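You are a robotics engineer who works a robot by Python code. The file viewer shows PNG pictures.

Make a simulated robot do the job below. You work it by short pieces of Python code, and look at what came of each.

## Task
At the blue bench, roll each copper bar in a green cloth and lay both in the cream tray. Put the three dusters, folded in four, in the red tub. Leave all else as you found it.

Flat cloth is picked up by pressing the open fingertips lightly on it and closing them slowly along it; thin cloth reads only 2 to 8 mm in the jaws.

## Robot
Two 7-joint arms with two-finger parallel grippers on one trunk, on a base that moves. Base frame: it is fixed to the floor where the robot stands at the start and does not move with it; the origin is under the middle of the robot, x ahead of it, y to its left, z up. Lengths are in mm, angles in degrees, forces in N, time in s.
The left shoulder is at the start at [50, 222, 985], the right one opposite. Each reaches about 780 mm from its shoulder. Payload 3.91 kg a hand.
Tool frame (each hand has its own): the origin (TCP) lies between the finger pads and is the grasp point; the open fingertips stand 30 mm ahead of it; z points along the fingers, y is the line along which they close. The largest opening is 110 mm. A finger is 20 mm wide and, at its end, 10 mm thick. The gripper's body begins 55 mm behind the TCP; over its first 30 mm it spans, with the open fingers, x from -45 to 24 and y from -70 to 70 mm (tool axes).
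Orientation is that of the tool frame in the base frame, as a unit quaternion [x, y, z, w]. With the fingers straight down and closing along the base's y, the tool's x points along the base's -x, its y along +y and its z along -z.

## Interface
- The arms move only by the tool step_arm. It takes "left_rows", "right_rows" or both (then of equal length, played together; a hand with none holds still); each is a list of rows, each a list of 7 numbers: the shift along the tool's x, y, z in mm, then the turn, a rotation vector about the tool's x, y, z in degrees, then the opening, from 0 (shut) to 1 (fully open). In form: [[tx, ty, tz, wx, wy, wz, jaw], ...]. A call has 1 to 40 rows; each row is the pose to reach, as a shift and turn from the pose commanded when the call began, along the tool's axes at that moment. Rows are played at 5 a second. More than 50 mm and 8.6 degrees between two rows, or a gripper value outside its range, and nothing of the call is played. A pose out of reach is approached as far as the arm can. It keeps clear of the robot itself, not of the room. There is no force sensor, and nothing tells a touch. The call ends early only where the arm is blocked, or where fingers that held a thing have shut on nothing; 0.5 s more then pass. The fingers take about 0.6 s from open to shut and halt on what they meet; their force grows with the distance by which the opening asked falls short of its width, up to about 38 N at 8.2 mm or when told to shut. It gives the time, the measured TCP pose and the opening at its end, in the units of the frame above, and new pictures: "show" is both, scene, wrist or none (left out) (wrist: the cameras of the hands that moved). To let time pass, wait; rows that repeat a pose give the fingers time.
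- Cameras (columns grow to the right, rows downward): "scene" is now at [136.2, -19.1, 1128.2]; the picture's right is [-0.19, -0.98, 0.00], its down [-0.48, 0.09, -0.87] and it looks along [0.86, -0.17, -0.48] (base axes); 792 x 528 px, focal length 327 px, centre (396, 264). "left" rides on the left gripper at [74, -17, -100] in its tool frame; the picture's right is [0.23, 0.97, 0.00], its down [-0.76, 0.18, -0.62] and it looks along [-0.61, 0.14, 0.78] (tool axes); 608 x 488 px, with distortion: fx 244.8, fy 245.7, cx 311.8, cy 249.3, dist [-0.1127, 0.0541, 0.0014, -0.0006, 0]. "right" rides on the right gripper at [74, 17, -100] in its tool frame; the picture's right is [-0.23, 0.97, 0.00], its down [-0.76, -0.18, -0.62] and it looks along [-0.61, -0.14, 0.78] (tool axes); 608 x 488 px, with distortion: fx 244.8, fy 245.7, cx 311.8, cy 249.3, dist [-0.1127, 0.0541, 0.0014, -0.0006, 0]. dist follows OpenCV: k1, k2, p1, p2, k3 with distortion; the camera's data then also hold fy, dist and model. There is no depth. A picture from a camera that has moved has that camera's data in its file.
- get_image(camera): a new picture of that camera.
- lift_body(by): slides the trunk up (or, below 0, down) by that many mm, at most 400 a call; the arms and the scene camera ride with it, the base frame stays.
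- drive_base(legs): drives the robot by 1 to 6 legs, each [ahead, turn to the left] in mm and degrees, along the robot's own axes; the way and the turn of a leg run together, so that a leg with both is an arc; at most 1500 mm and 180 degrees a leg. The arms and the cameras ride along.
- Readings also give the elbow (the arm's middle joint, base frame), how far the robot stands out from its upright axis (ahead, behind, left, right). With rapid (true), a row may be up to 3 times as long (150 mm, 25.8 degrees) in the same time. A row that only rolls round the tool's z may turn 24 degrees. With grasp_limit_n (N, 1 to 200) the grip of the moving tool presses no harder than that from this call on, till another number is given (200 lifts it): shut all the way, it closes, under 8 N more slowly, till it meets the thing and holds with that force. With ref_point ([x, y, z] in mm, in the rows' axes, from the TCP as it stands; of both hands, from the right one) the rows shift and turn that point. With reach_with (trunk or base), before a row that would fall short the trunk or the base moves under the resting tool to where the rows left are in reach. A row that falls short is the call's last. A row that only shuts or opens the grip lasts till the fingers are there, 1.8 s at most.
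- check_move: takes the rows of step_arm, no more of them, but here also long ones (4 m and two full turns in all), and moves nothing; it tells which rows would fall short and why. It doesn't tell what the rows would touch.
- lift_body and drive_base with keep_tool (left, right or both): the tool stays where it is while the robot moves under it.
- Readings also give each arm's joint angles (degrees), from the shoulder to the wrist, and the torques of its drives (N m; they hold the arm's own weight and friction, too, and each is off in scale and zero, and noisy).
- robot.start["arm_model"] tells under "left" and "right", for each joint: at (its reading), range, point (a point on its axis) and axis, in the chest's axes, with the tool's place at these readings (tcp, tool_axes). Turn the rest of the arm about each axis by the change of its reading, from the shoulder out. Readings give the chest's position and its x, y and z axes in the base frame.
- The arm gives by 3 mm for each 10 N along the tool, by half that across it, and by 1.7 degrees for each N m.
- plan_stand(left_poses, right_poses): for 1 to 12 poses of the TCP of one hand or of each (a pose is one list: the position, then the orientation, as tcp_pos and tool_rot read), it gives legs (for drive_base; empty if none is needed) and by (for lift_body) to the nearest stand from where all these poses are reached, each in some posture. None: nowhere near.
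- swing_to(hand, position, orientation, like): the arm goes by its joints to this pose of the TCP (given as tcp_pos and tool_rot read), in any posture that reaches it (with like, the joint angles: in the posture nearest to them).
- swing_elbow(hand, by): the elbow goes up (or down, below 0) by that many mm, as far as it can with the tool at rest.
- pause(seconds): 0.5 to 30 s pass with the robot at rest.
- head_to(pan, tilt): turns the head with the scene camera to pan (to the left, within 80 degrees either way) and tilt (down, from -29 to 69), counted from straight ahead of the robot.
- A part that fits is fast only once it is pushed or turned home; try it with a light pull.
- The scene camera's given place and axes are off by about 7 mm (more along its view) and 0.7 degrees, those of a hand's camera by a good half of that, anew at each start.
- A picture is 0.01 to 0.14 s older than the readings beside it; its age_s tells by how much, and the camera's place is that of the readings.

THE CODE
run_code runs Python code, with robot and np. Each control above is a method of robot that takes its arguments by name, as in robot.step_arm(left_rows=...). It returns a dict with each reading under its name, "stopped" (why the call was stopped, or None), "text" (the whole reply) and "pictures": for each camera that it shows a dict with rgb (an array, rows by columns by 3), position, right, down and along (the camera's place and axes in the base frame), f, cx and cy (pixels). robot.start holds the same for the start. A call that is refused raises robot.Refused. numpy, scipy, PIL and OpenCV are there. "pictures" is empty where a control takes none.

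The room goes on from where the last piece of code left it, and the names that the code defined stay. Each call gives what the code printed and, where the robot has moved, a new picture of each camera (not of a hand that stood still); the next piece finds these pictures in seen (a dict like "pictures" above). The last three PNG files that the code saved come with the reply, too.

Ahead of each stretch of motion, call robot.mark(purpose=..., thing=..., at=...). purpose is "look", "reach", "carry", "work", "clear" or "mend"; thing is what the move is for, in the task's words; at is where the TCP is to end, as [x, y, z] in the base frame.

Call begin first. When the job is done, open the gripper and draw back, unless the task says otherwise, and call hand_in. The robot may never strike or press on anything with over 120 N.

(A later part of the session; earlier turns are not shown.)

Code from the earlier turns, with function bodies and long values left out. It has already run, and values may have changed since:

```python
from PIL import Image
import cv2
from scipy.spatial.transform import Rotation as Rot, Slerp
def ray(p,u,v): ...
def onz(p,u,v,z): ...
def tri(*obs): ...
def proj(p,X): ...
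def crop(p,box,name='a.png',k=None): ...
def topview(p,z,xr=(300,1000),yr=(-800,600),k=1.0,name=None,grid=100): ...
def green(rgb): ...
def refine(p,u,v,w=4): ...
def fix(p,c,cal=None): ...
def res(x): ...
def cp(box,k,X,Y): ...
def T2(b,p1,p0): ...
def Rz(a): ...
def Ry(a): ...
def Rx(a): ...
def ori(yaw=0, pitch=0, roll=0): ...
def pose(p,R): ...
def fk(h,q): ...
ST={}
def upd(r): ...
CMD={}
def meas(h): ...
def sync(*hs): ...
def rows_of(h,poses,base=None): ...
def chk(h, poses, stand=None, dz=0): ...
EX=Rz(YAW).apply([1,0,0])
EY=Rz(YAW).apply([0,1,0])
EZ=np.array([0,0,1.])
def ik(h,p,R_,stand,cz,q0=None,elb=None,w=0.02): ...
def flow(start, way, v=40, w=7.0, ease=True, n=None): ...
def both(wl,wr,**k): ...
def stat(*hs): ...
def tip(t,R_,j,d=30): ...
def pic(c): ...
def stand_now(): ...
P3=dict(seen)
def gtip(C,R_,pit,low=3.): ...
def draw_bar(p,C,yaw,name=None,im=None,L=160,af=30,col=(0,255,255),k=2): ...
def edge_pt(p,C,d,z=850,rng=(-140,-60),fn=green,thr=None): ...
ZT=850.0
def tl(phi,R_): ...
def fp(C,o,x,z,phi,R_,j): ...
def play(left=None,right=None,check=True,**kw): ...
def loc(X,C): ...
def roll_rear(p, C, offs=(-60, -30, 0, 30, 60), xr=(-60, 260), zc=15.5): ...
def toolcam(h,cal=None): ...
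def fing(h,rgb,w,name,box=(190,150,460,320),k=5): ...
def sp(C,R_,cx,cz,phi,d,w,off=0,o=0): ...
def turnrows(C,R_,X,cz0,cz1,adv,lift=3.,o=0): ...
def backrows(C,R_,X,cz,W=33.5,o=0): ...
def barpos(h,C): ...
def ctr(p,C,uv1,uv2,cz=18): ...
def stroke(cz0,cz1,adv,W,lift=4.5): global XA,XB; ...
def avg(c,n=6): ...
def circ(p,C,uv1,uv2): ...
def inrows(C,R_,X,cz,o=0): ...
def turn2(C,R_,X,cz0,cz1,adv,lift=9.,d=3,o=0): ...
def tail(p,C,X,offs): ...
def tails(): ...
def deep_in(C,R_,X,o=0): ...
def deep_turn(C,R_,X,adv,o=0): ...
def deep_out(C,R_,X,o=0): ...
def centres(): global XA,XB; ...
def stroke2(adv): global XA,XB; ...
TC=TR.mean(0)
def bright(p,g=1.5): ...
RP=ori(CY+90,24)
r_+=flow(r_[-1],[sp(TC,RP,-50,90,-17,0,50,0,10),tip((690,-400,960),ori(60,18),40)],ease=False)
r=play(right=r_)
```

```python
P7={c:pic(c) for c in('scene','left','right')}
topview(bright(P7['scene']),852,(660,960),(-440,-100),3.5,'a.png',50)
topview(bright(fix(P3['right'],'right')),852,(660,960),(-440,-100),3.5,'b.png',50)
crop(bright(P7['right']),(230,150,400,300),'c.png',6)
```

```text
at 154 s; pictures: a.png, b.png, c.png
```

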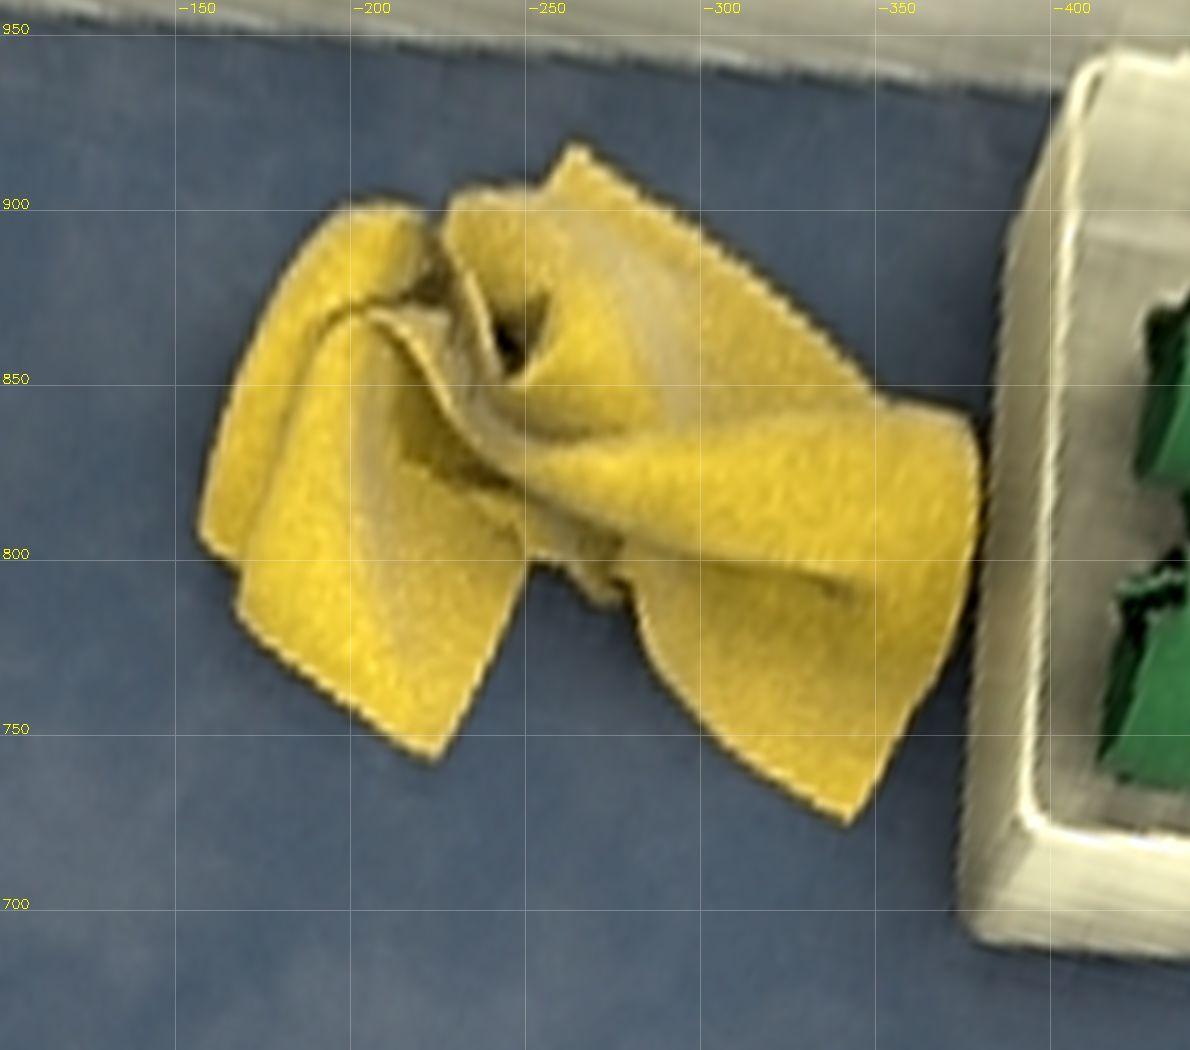

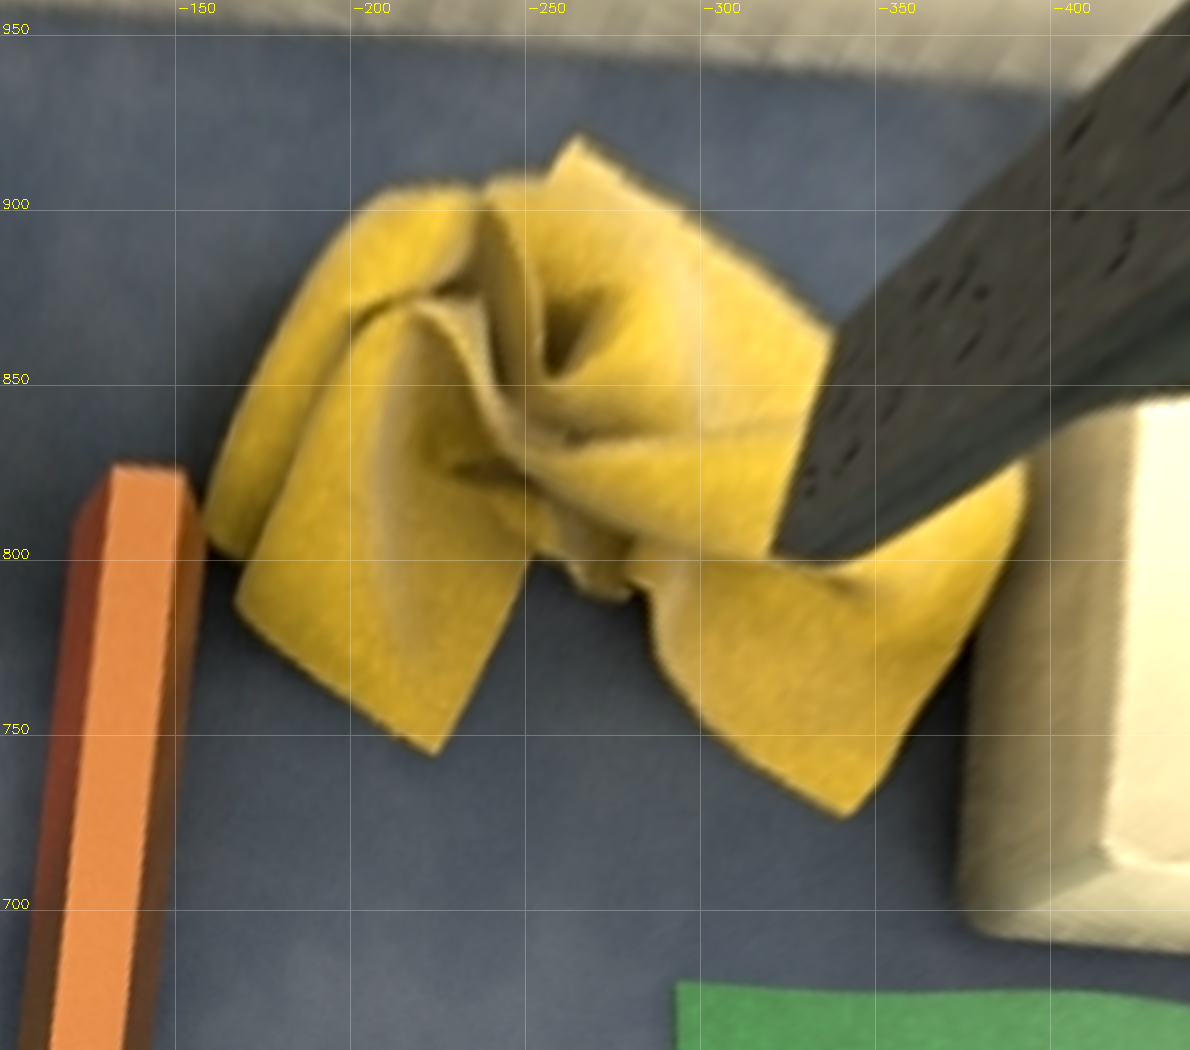

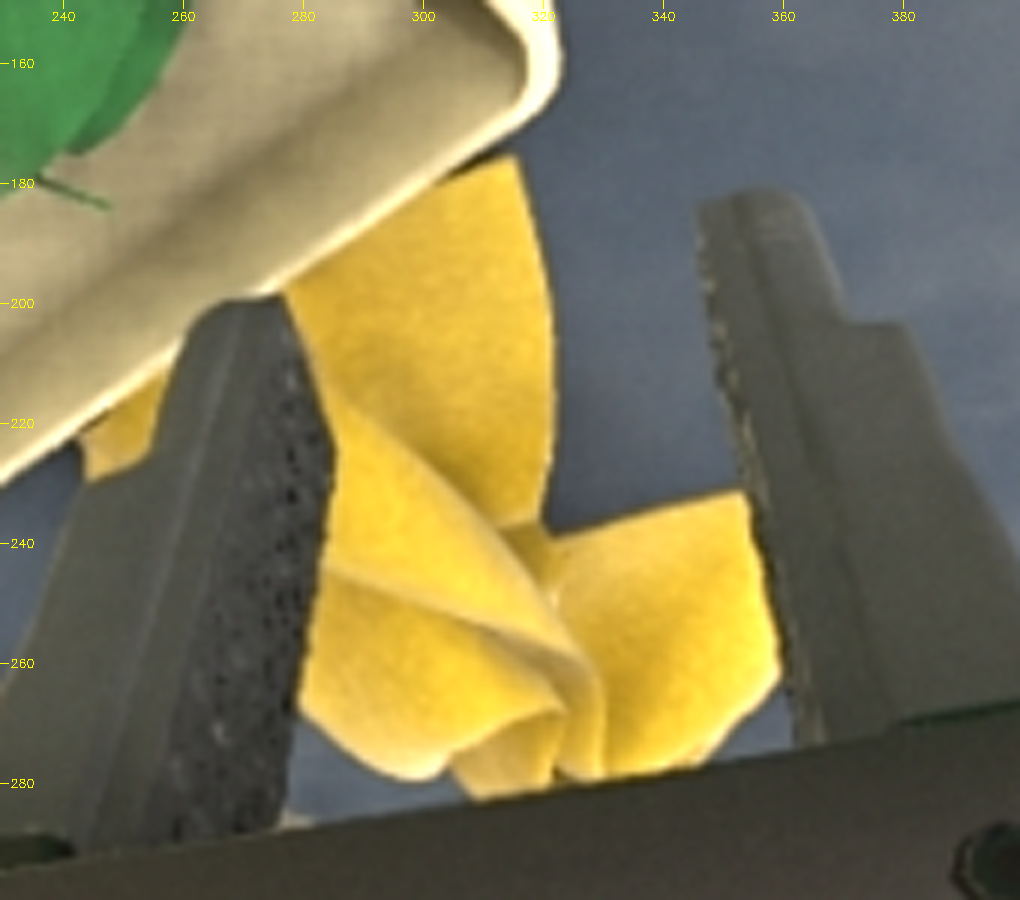

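```python
def u(a): return np.array([np.cos(np.radians(a)),np.sin(np.radians(a)),0])
def pp(P,yaw,pit,z,j,roll=0):
    return tip((P[0],P[1],z+10*abs(np.sin(np.radians(pit)))),ori(yaw,pit,roll),j)
def corner(C,sh,ot,a=15,b=21): return np.r_[C,0]+a*u(sh)+b*u(ot)
GL=corner((743,-224),-25,65,17);GR=corner((725,-343),62,-28)
for pl in(10,15,20):
    print(pl,robot.check_move(left_rows=rows_of('left',[pp((700,0),-55,15,960,28),pp(GL-u(-25)*10,-25,pl,890,28),pp(GL,-25,pl,850,28)]),right_rows=rows_of('right',[pp((720,-370),62,8,930,28),pp(GR,62,0,890,28),pp(GR,62,0,850,28)]))['text'][:300])
```

```text
10 every row is in reach
15 every row is in reach
20 every row is in reach
at 154 s; pictures: scene
```

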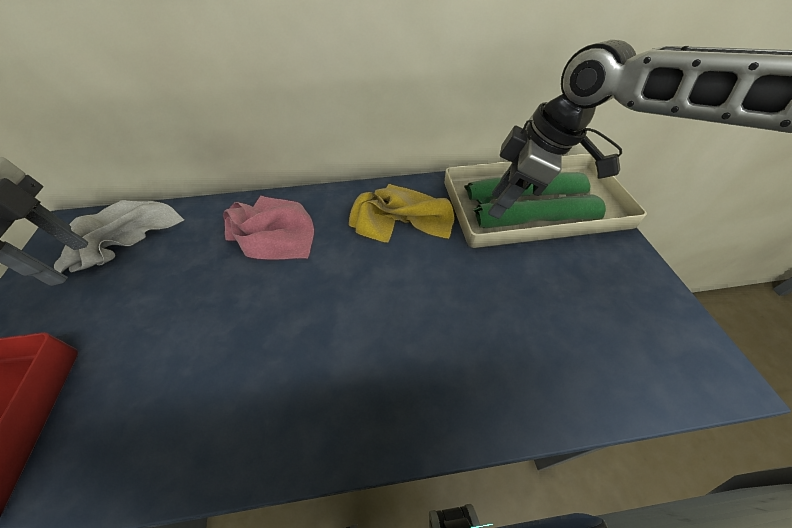

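```python
l,r_=both([pp((700,0),-55,12,960,28),pp(GL-u(-25)*8,-25,10,905,28),pp(GL,-25,10,868,28)],[pp((720,-370),62,8,930,28),pp(GR,62,0,900,28),pp(GR,62,0,868,28)])
robot.mark(purpose="reach",thing="yellow duster",at=list(map(float,l[-1][0])))
r=play(l,r_);sync()
def foot(h,pose_,name,z=852,box=(160,60,480,320),k=3):
    p=pic(h);im=cv2.resize(bright(p,1.3)['rgb'][box[1]:box[3],box[0]:box[2]],None,fx=k,fy=k,interpolation=cv2.INTER_CUBIC)
    t,R_,j=pose_
    for s in(-1,1):
        V=np.array([t+R_.apply([x,s*y,30]) for x,y in[(10,j/2),(10,j/2+10),(-10,j/2+10),(-10,j/2)]]);V[:,2]=z
        cv2.polylines(im,[((proj(p,V)-box[:2]+.5)*k).astype(np.int32)],True,(0,0,255),1)
    Image.fromarray(im).save(name);return p
foot('left',pp(GL,-25,10,850,28),'a.png');foot('right',pp(GR,62,0,850,28),'b.png');
```

```text
left t 157.4 tcp [ 762.2 -209.7  899.1] err [-0.4  0.3 -0.2] [ 0.1  0.1 -0.1] w 28.1 q [84, -6, -114, 45, 97, -61, 32] chest z 1222.3
right t 157.4 tcp [ 750.6 -340.   898.6] err [ 0.  -0.4  0.6] [ 0.2 -0.1  0.3] w 28.1 q [82, 22, -105, 58, 93, -71, -30] chest z 1222.3
at 157 s; pictures: scene, right, left, a.png, b.png
```

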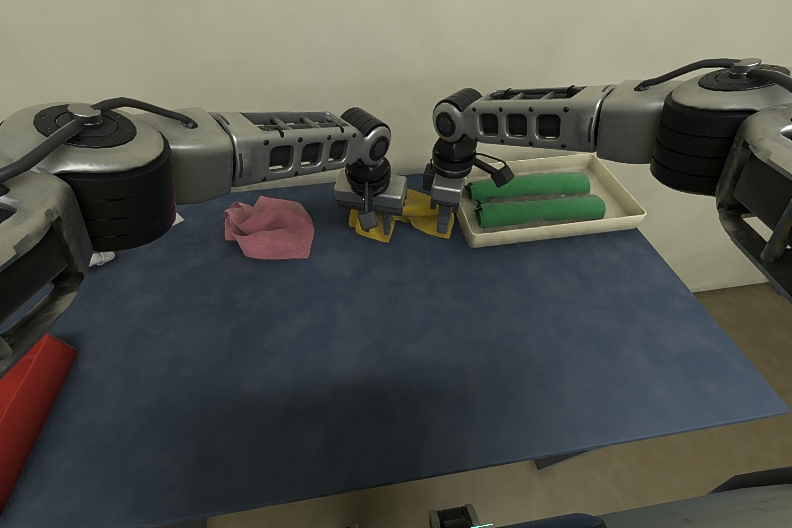

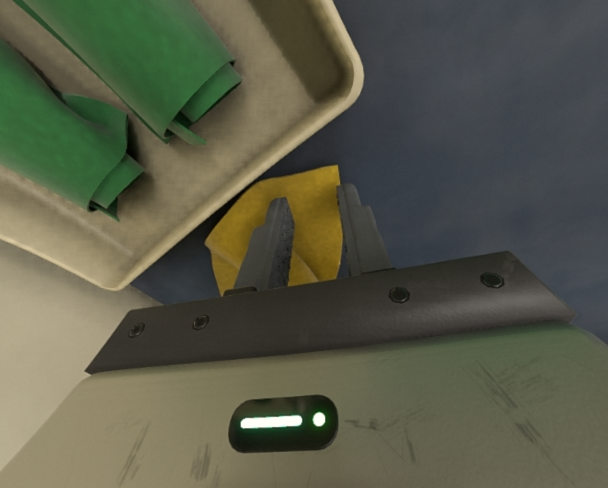

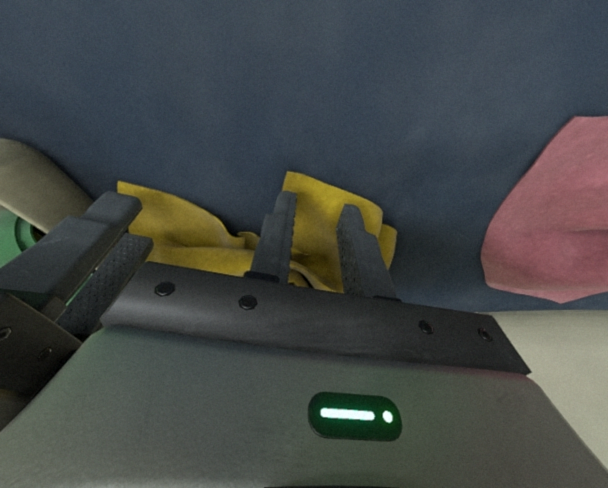

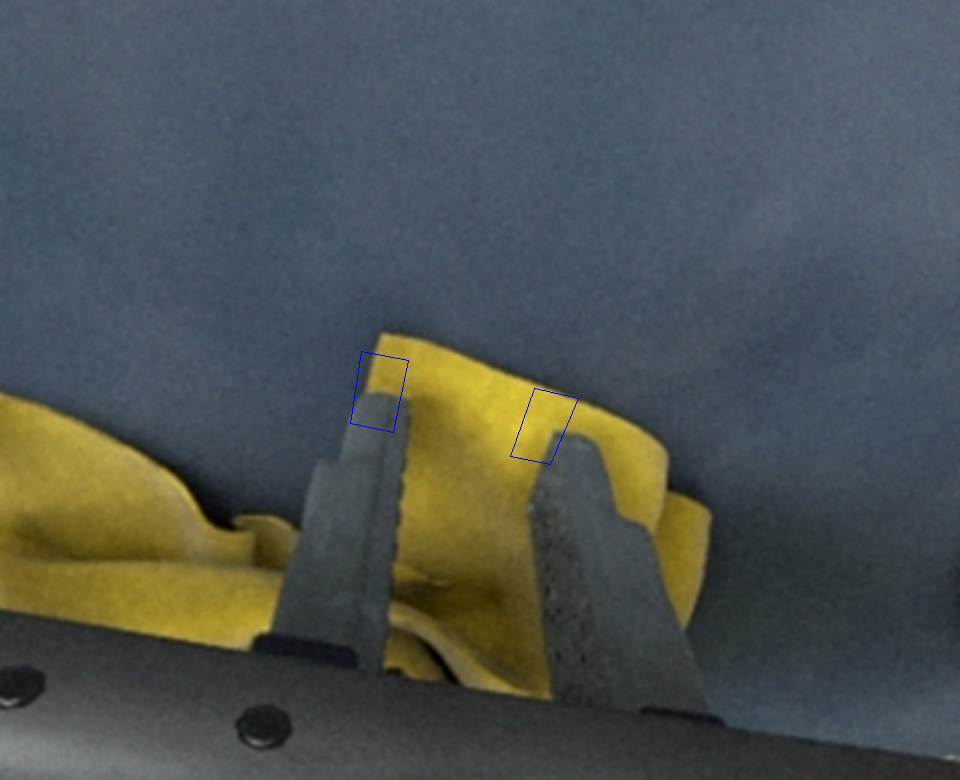

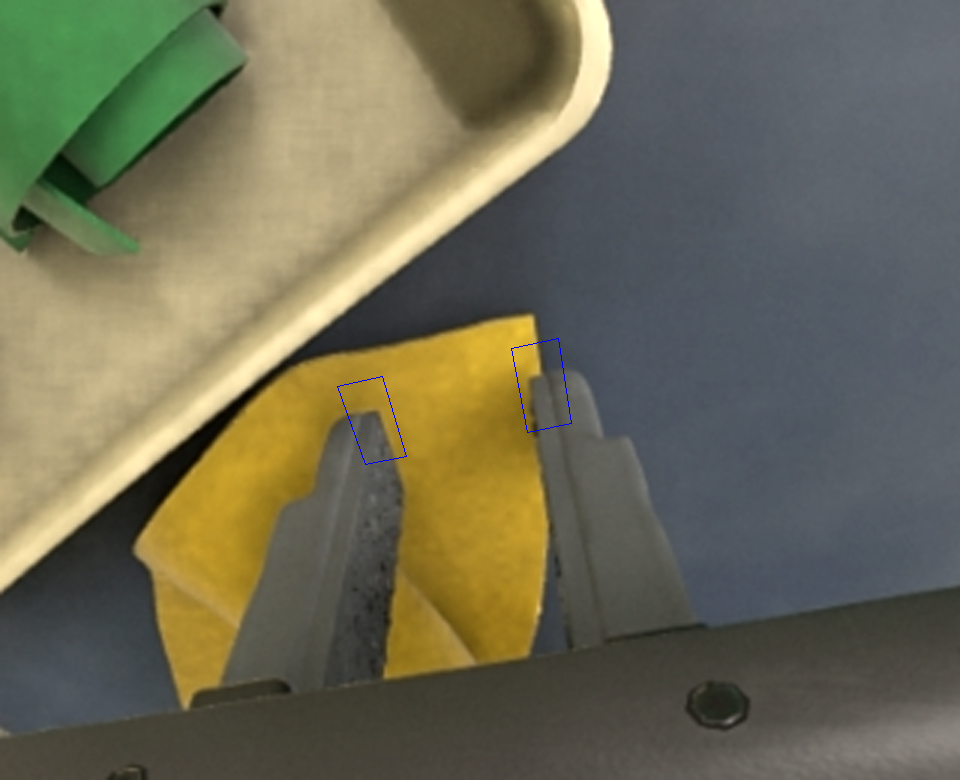

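```python
GL=GL+2*u(65)+3*u(-25);GR=GR+4*u(-28)
def pinchrows(G,yaw,pit,w=28,z=850.,roll=0):
    js=list(np.arange(w-4.5,3,-4.5))+[0,0]
    return [pp(G,yaw,pit,z+7,w,roll),pp(G,yaw,pit,z+1,w,roll),pp(G,yaw,pit,z,w,roll)]+[pp(G,yaw,pit,z,j,roll) for j in js]
robot.mark(purpose="reach",thing="yellow duster",at=list(map(float,pp(GL,-25,10,850,0)[0])))
r=play(pinchrows(GL,-25,10,z=849.6),pinchrows(GR,62,0))
crop(bright(pic('left')),(160,60,480,320),'a.png',3);crop(bright(pic('right')),(160,60,480,320),'b.png',3)
```

```text
left t 165.4 tcp [ 766.9 -210.1  882.9] err [ 0.8 -0.7  2. ] [-0.1 -0.2 -0.1] w 2.2 q [81, -8, -113, 40, 96, -60, 29] chest z 1222.3
right t 165.4 tcp [ 754.1 -341.   881.9] err [-0.   0.5  1.9] [ 0.  -0.3 -0.3] w 1.4 q [80, 20, -105, 55, 93, -70, -31] chest z 1222.3
at 165 s; pictures: scene, right, left, a.png, b.png
```

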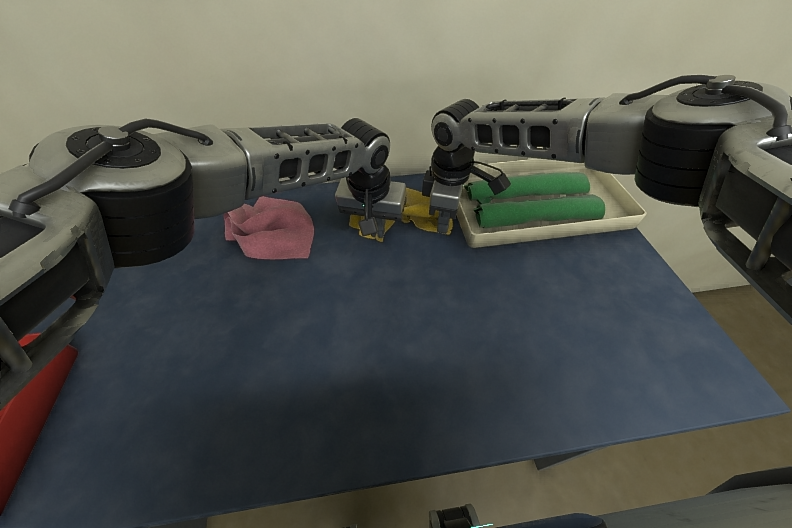

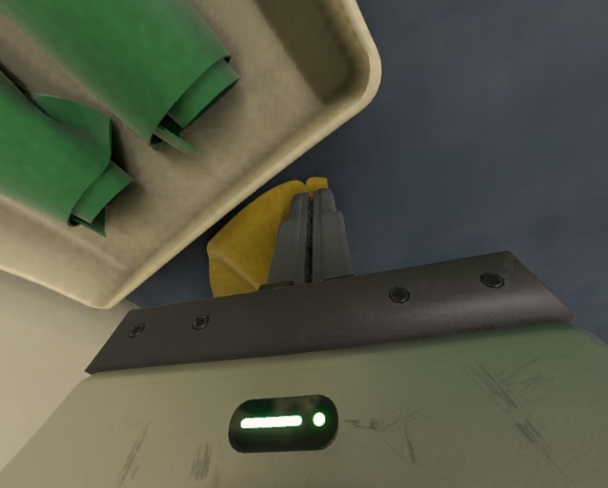

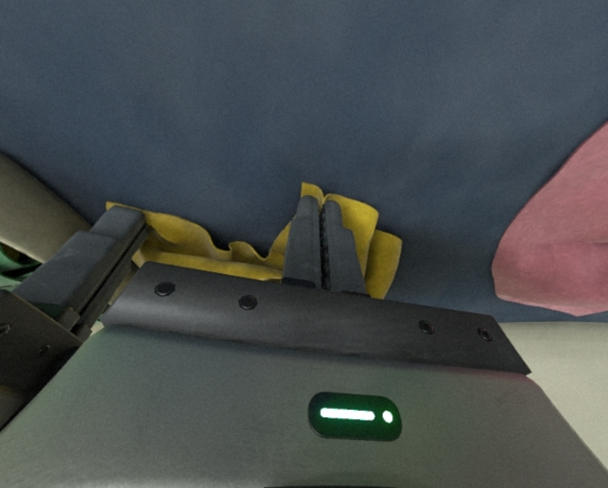

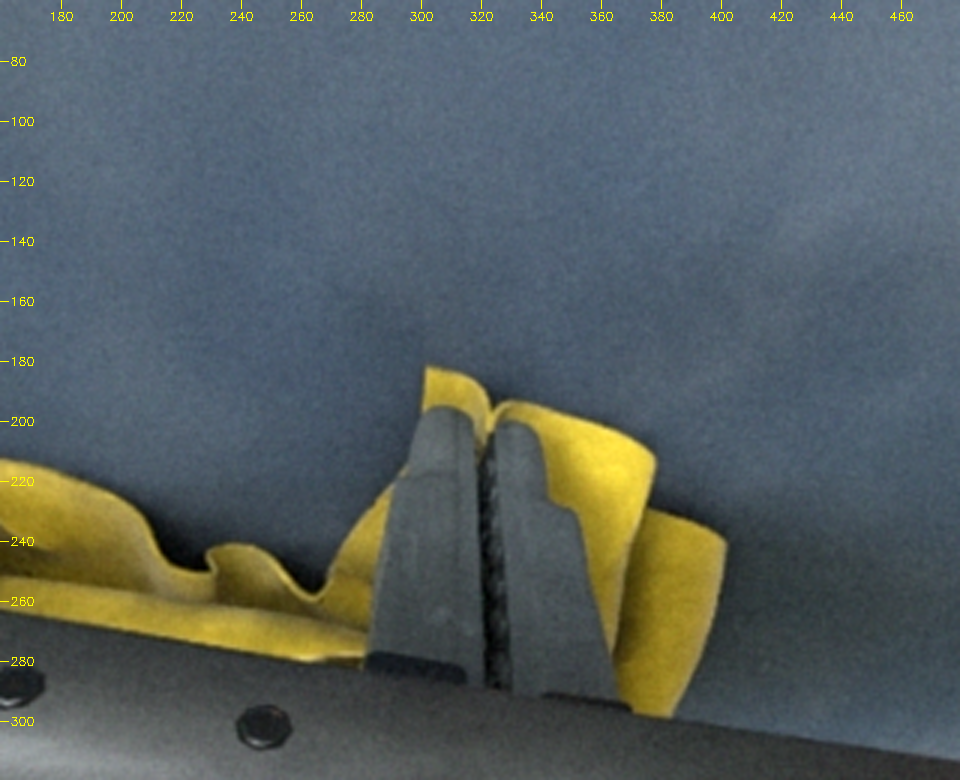

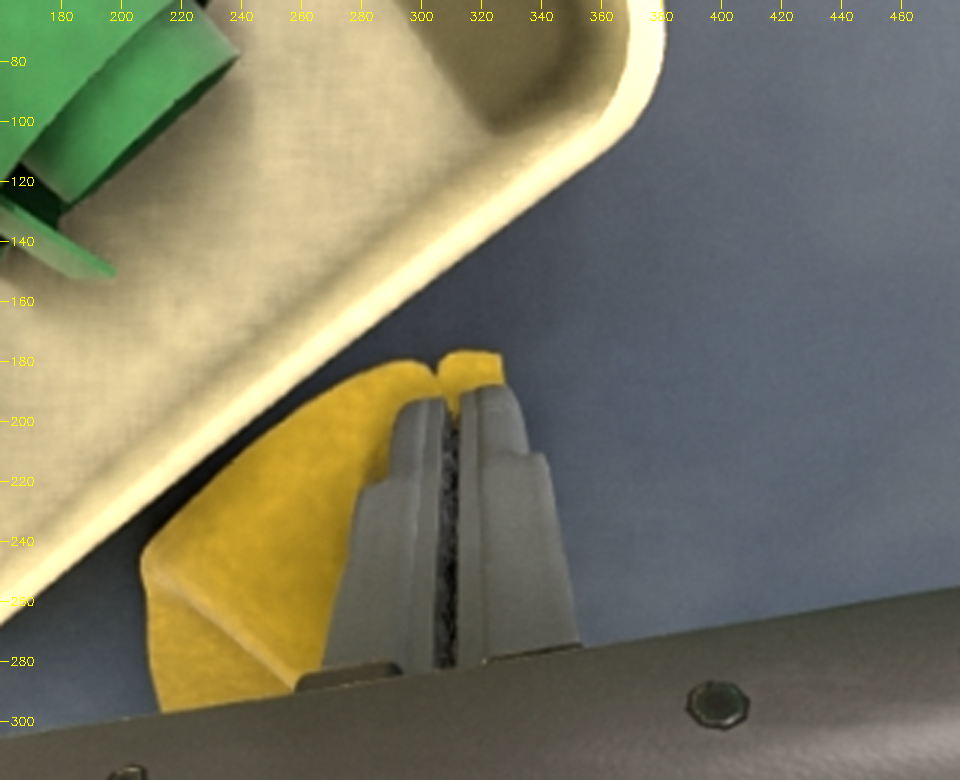

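```python
W0=np.array([600,-160,0.]);WY=-4.6
def wp(x,y,z=0): return W0+EX*x+EY*y+EZ*(ZT+z)
def wl(X): d=np.array(X,float)-W0;return np.array([d@EX,d@EY,d[2]-ZT])
def hp(h,x,y,z,phi=0,lean=0,j=0,dy=0):
    # hand with jaws closing along the bench's depth; phi>0 leans away from the robot, lean>0 leans outward
    return tip(wp(x,y,z),Rot.from_rotvec(EY*np.radians(phi))*ori(WY+dy+(-90 if h=='left' else 90),lean),j)
print(wl(GL),wl(GR))
l,r_=both([pp(GL+[-5,8,0],-35,10,895,0),hp('left',110,30,170,0,8,0,25),hp('left',60,95,300)],[pp(GR+[-5,5,0],65,0,895,0),hp('right',105,-125,170,0,0,0,-8),hp('right',60,-95,300)],v=32)
robot.mark(purpose="work",thing="yellow duster",at=list(map(float,l[-1][0])))
r=play(l,r_)
```

```text
[ 174.4  -37.7 -850. ] [ 168.2 -168.5 -850. ]
left t 168.7 tcp [ 667.4  -70.  1179.9] err [-0.   0.1 -0.1] [-0.2  0.   0.1] w 2.2 q [116, 27, -99, 88, 113, -94, -29] chest z 1222.9
right t 168.7 tcp [ 652.3 -257.8 1179.8] err [ 0.1  1.7 -0.2] [-0.3  0.  -0.2] w 1.4 q [113, 26, -94, 88, 110, -97, -28] chest z 1222.9
at 169 s; pictures: scene, right, left
```

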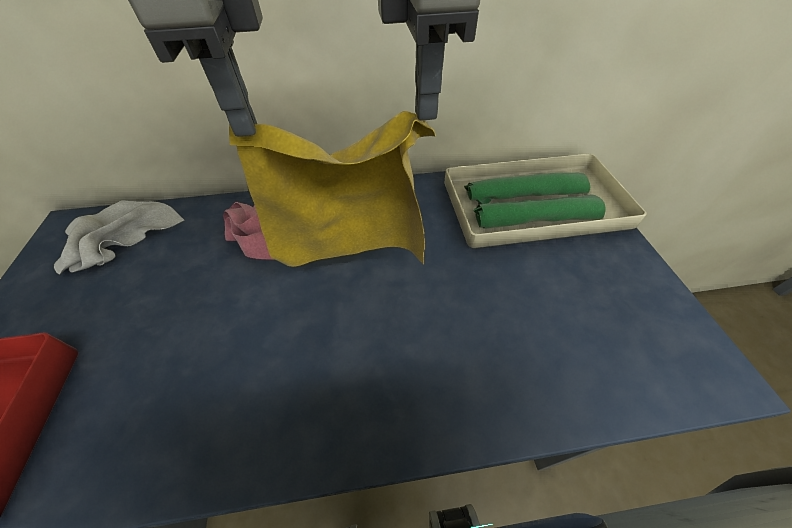

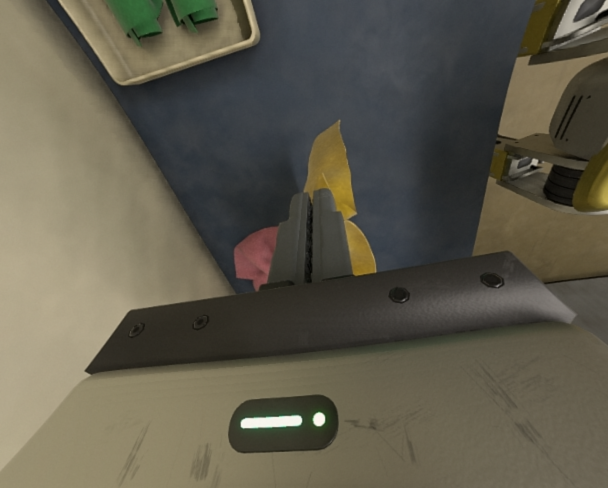

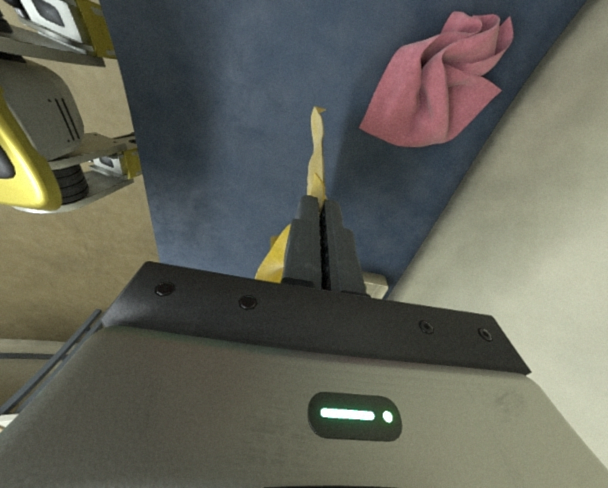

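```python
S=pic('scene');Lp=pic('left');Rp=pic('right')
crop(bright(S),(210,90,460,280),'a.png',5);crop(bright(Lp),(240,80,400,300),'b.png',4);crop(bright(Rp),(260,90,420,300),'c.png',4)
X,e=tri((S,424,264),(Rp,339,120));print(wl(X),e)
X,e=tri((S,272,259),(Lp,316,107));print(wl(X),e)
def onx(p,uv,x):
    o,d=ray(p,*uv);o_=wl(o);d_=np.array([d@EX,d@EY,d[2]]);return o_+d_*(x-o_[0])/d_[0]
print([onx(S,uv,60) for uv in[(240,135),(262,126),(300,143),(335,162),(370,140),(405,113),(428,120)]])
```

```text
[ 24.2 -95.6  80.9] [0.1, 0.1]
[ 55.5 129.1  99.6] [2.1, 2.1]
[array([ 60. , 105.1, 293.9]), array([ 60. ,  80.2, 301.5]), array([ 60. ,  46.9, 278.8]), array([ 60. ,  13.1, 250.9]), array([ 60. , -29.9, 274.9]), array([ 60. , -69.4, 302.5]), array([ 60. , -95.1, 292.5])]
at 171 s; pictures: a.png, b.png, c.png
```

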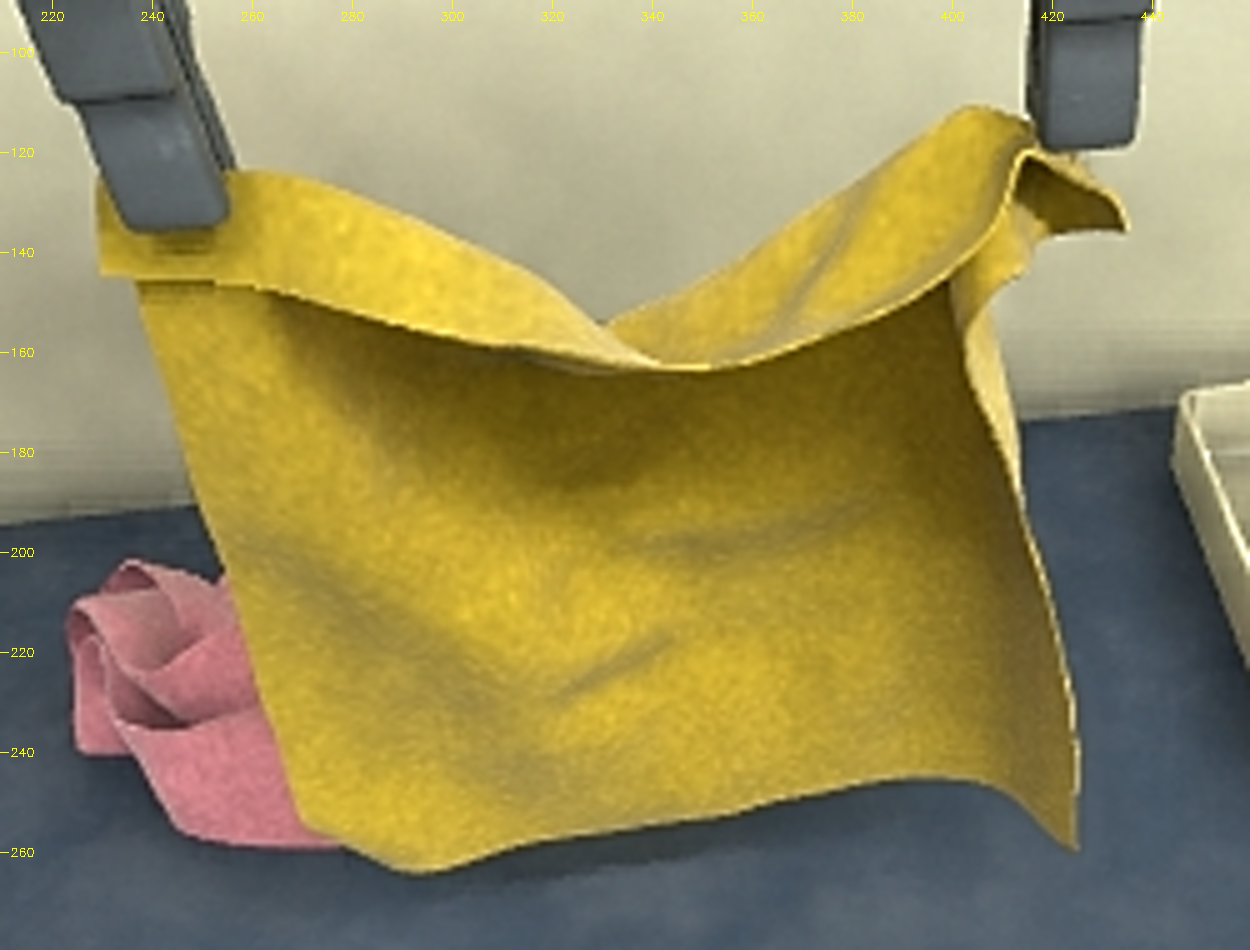

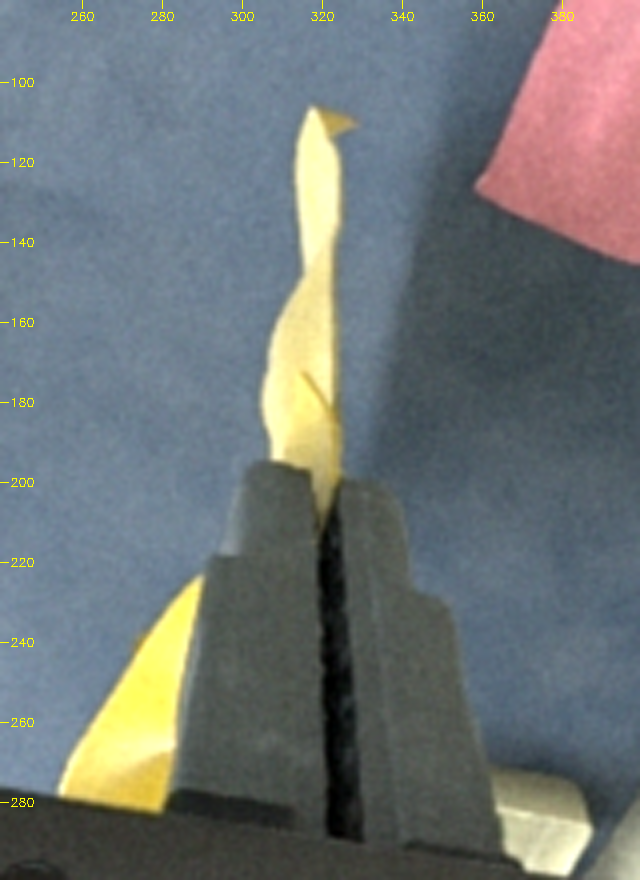

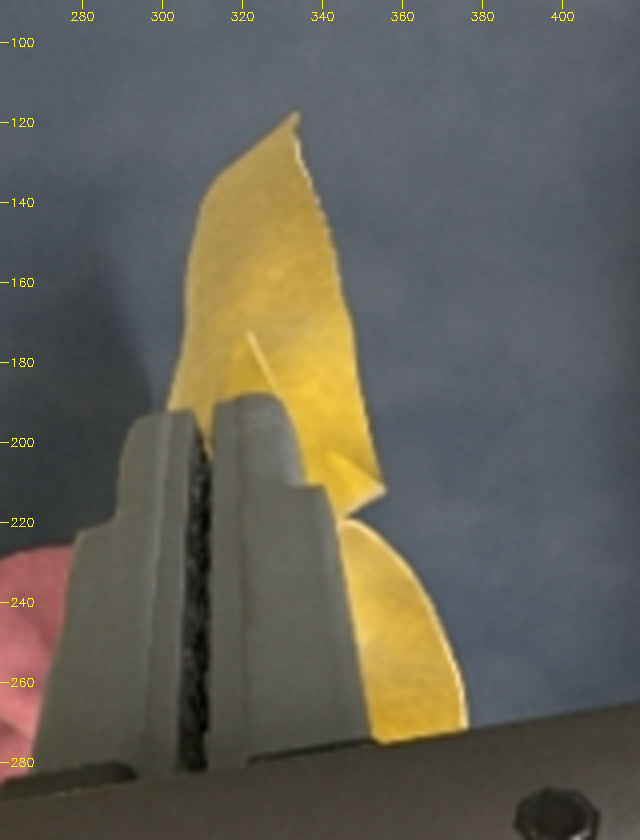

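```python
def two(way,yc,half,j=0,**k):
    # way: (x,z,phi[,half[,yc]]) of the fingertips
    L_=[];R_=[]
    for w in way:
        x,z,ph=w[:3];hf=w[3] if len(w)>3 else half;y=w[4] if len(w)>4 else yc
        L_.append(hp('left',x,y+hf,z,ph,0,j));R_.append(hp('right',x,y-hf,z,ph,0,j))
    return both(L_,R_,**k)
l,r_=two([(130,275,-8,101,-35),(180,235,-14,104,-50),(165,195,-14,105,-50),(90,160,-14,105,-48),(0,115,-14,105,-40),(-100,58,-14,105,-35)],0,105,v=24)
robot.mark(purpose="work",thing="yellow duster",at=list(map(float,l[-1][0])))
r=play(l,r_)
def tv(p,name='a.png',z=2,xr=(-220,220),yr=(-260,260),k=2.2,g=1.4):
    H=int((xr[1]-xr[0])*k);W=int((yr[1]-yr[0])*k)
    xs=xr[1]-(np.arange(H)+.5)/k; ys=yr[1]-(np.arange(W)+.5)/k
    X,Y=np.meshgrid(xs,ys,indexing='ij');Pw=W0+X.reshape(-1,1)*EX+Y.reshape(-1,1)*EY+EZ*(ZT+z)
    uv=proj(p,Pw).astype(np.float32)
    im=cv2.remap(bright(p,g)['rgb'],uv[:,0].reshape(H,W),uv[:,1].reshape(H,W),cv2.INTER_CUBIC);ov=im.copy()
    gx=range(int(np.ceil(xr[0]/50))*50,int(xr[1]),50);gy=range(int(np.ceil(yr[0]/50))*50,int(yr[1]),50)
    for x in gx: cv2.line(ov,(0,int((xr[1]-x)*k)),(W,int((xr[1]-x)*k)),(255,255,255),1)
    for y in gy: cv2.line(ov,(int((yr[1]-y)*k),0),(int((yr[1]-y)*k),H),(255,255,255),1)
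    im=cv2.addWeighted(ov,.3,im,.7,0)
    for x in gx: cv2.putText(im,str(x),(2,int((xr[1]-x)*k)-2),0,.5,(0,255,255),1)
    for y in gy: cv2.putText(im,str(y),(int((yr[1]-y)*k)+2,14),0,.5,(0,255,255),1)
    if name: Image.fromarray(im).save(name)
    return im
tv(pic('scene'));
```

```text
left t 175.7 tcp [498.9 -82.6 937. ] err [ 0.2 -1.  -0.1] [-0.2  0.3  0.2] w 2.2 q [97, 21, -121, 134, 61, -72, 30] chest z 1222.2
right t 175.7 tcp [ 481.9 -290.2  937. ] err [ 0.   0.7 -0.1] [-0.4  0.  -0.1] w 1.4 q [89, 43, -116, 141, 54, -78, 15] chest z 1222.2
at 176 s; pictures: scene, right, left, a.png
```

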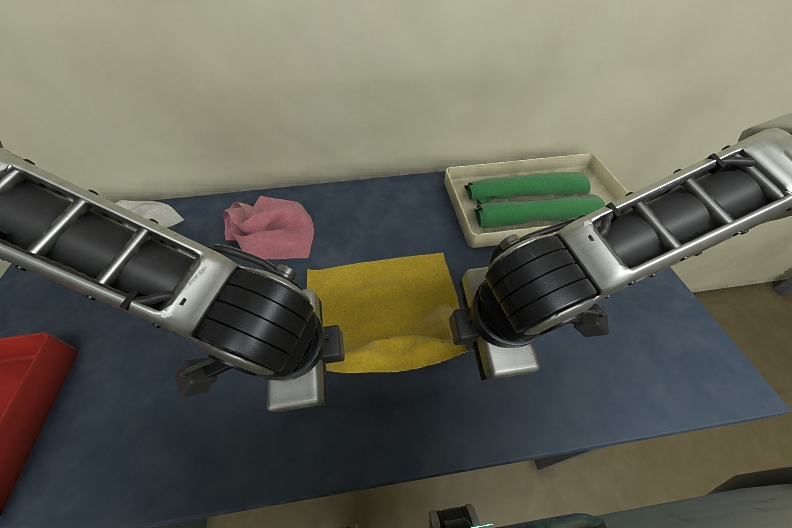

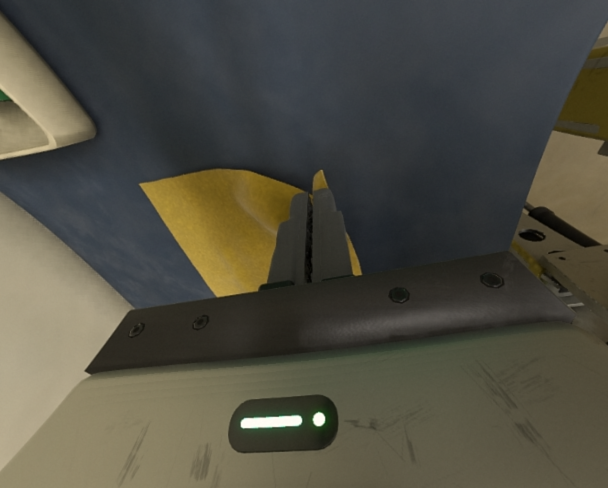

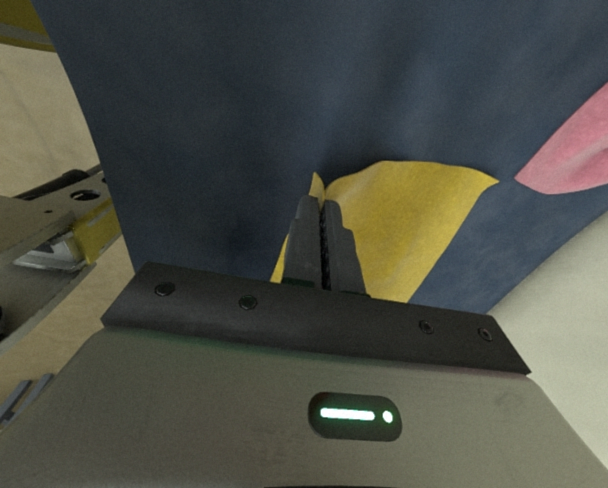

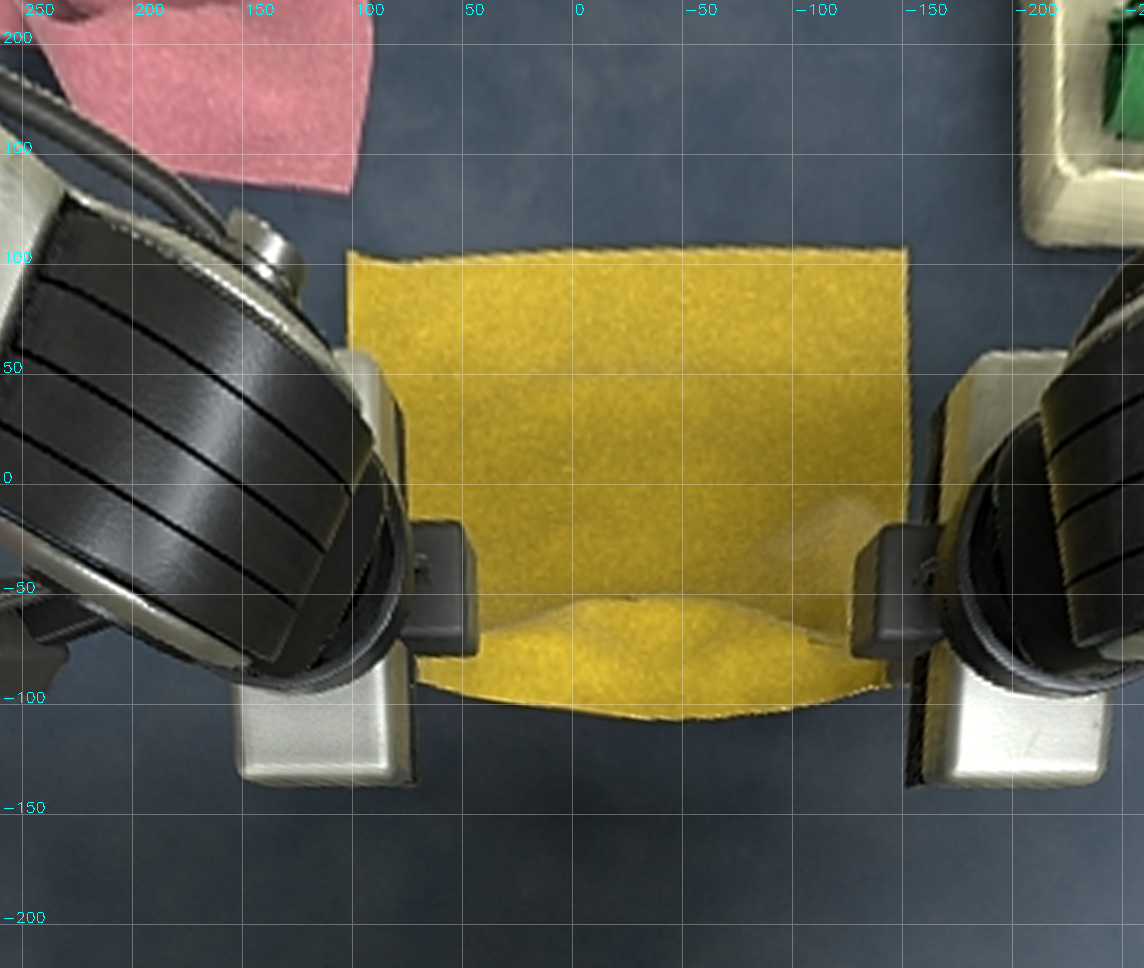

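```python
l,r_=two([(-65,78,-4,107,-29),(-5,76,10,108,-25),(45,52,22,108,-25),(72,17,28,108,-25)],-25,108,v=22)
robot.mark(purpose="work",thing="yellow duster",at=list(map(float,l[-1][0])))
r=play(l,r_)
tv(pic('scene'));crop(bright(pic('left')),(160,60,480,320),'b.png',3);crop(bright(pic('right')),(160,60,480,320),'c.png',3)
```

```text
left t 179.1 tcp [692.6 -84.4 893.6] err [ 0.1 -0.2  0.1] [-0.2 -0.2 -0. ] w 2.2 q [80, 5, -110, 42, 115, -91, -56] chest z 1223.0
right t 179.1 tcp [ 675.2 -299.3  893.5] err [0.1 0.2 0. ] [-0.4 -0.4 -0.1] w 1.4 q [79, 13, -105, 47, 109, -93, -57] chest z 1223.0
at 179 s; pictures: scene, right, left, a.png, b.png, c.png
```

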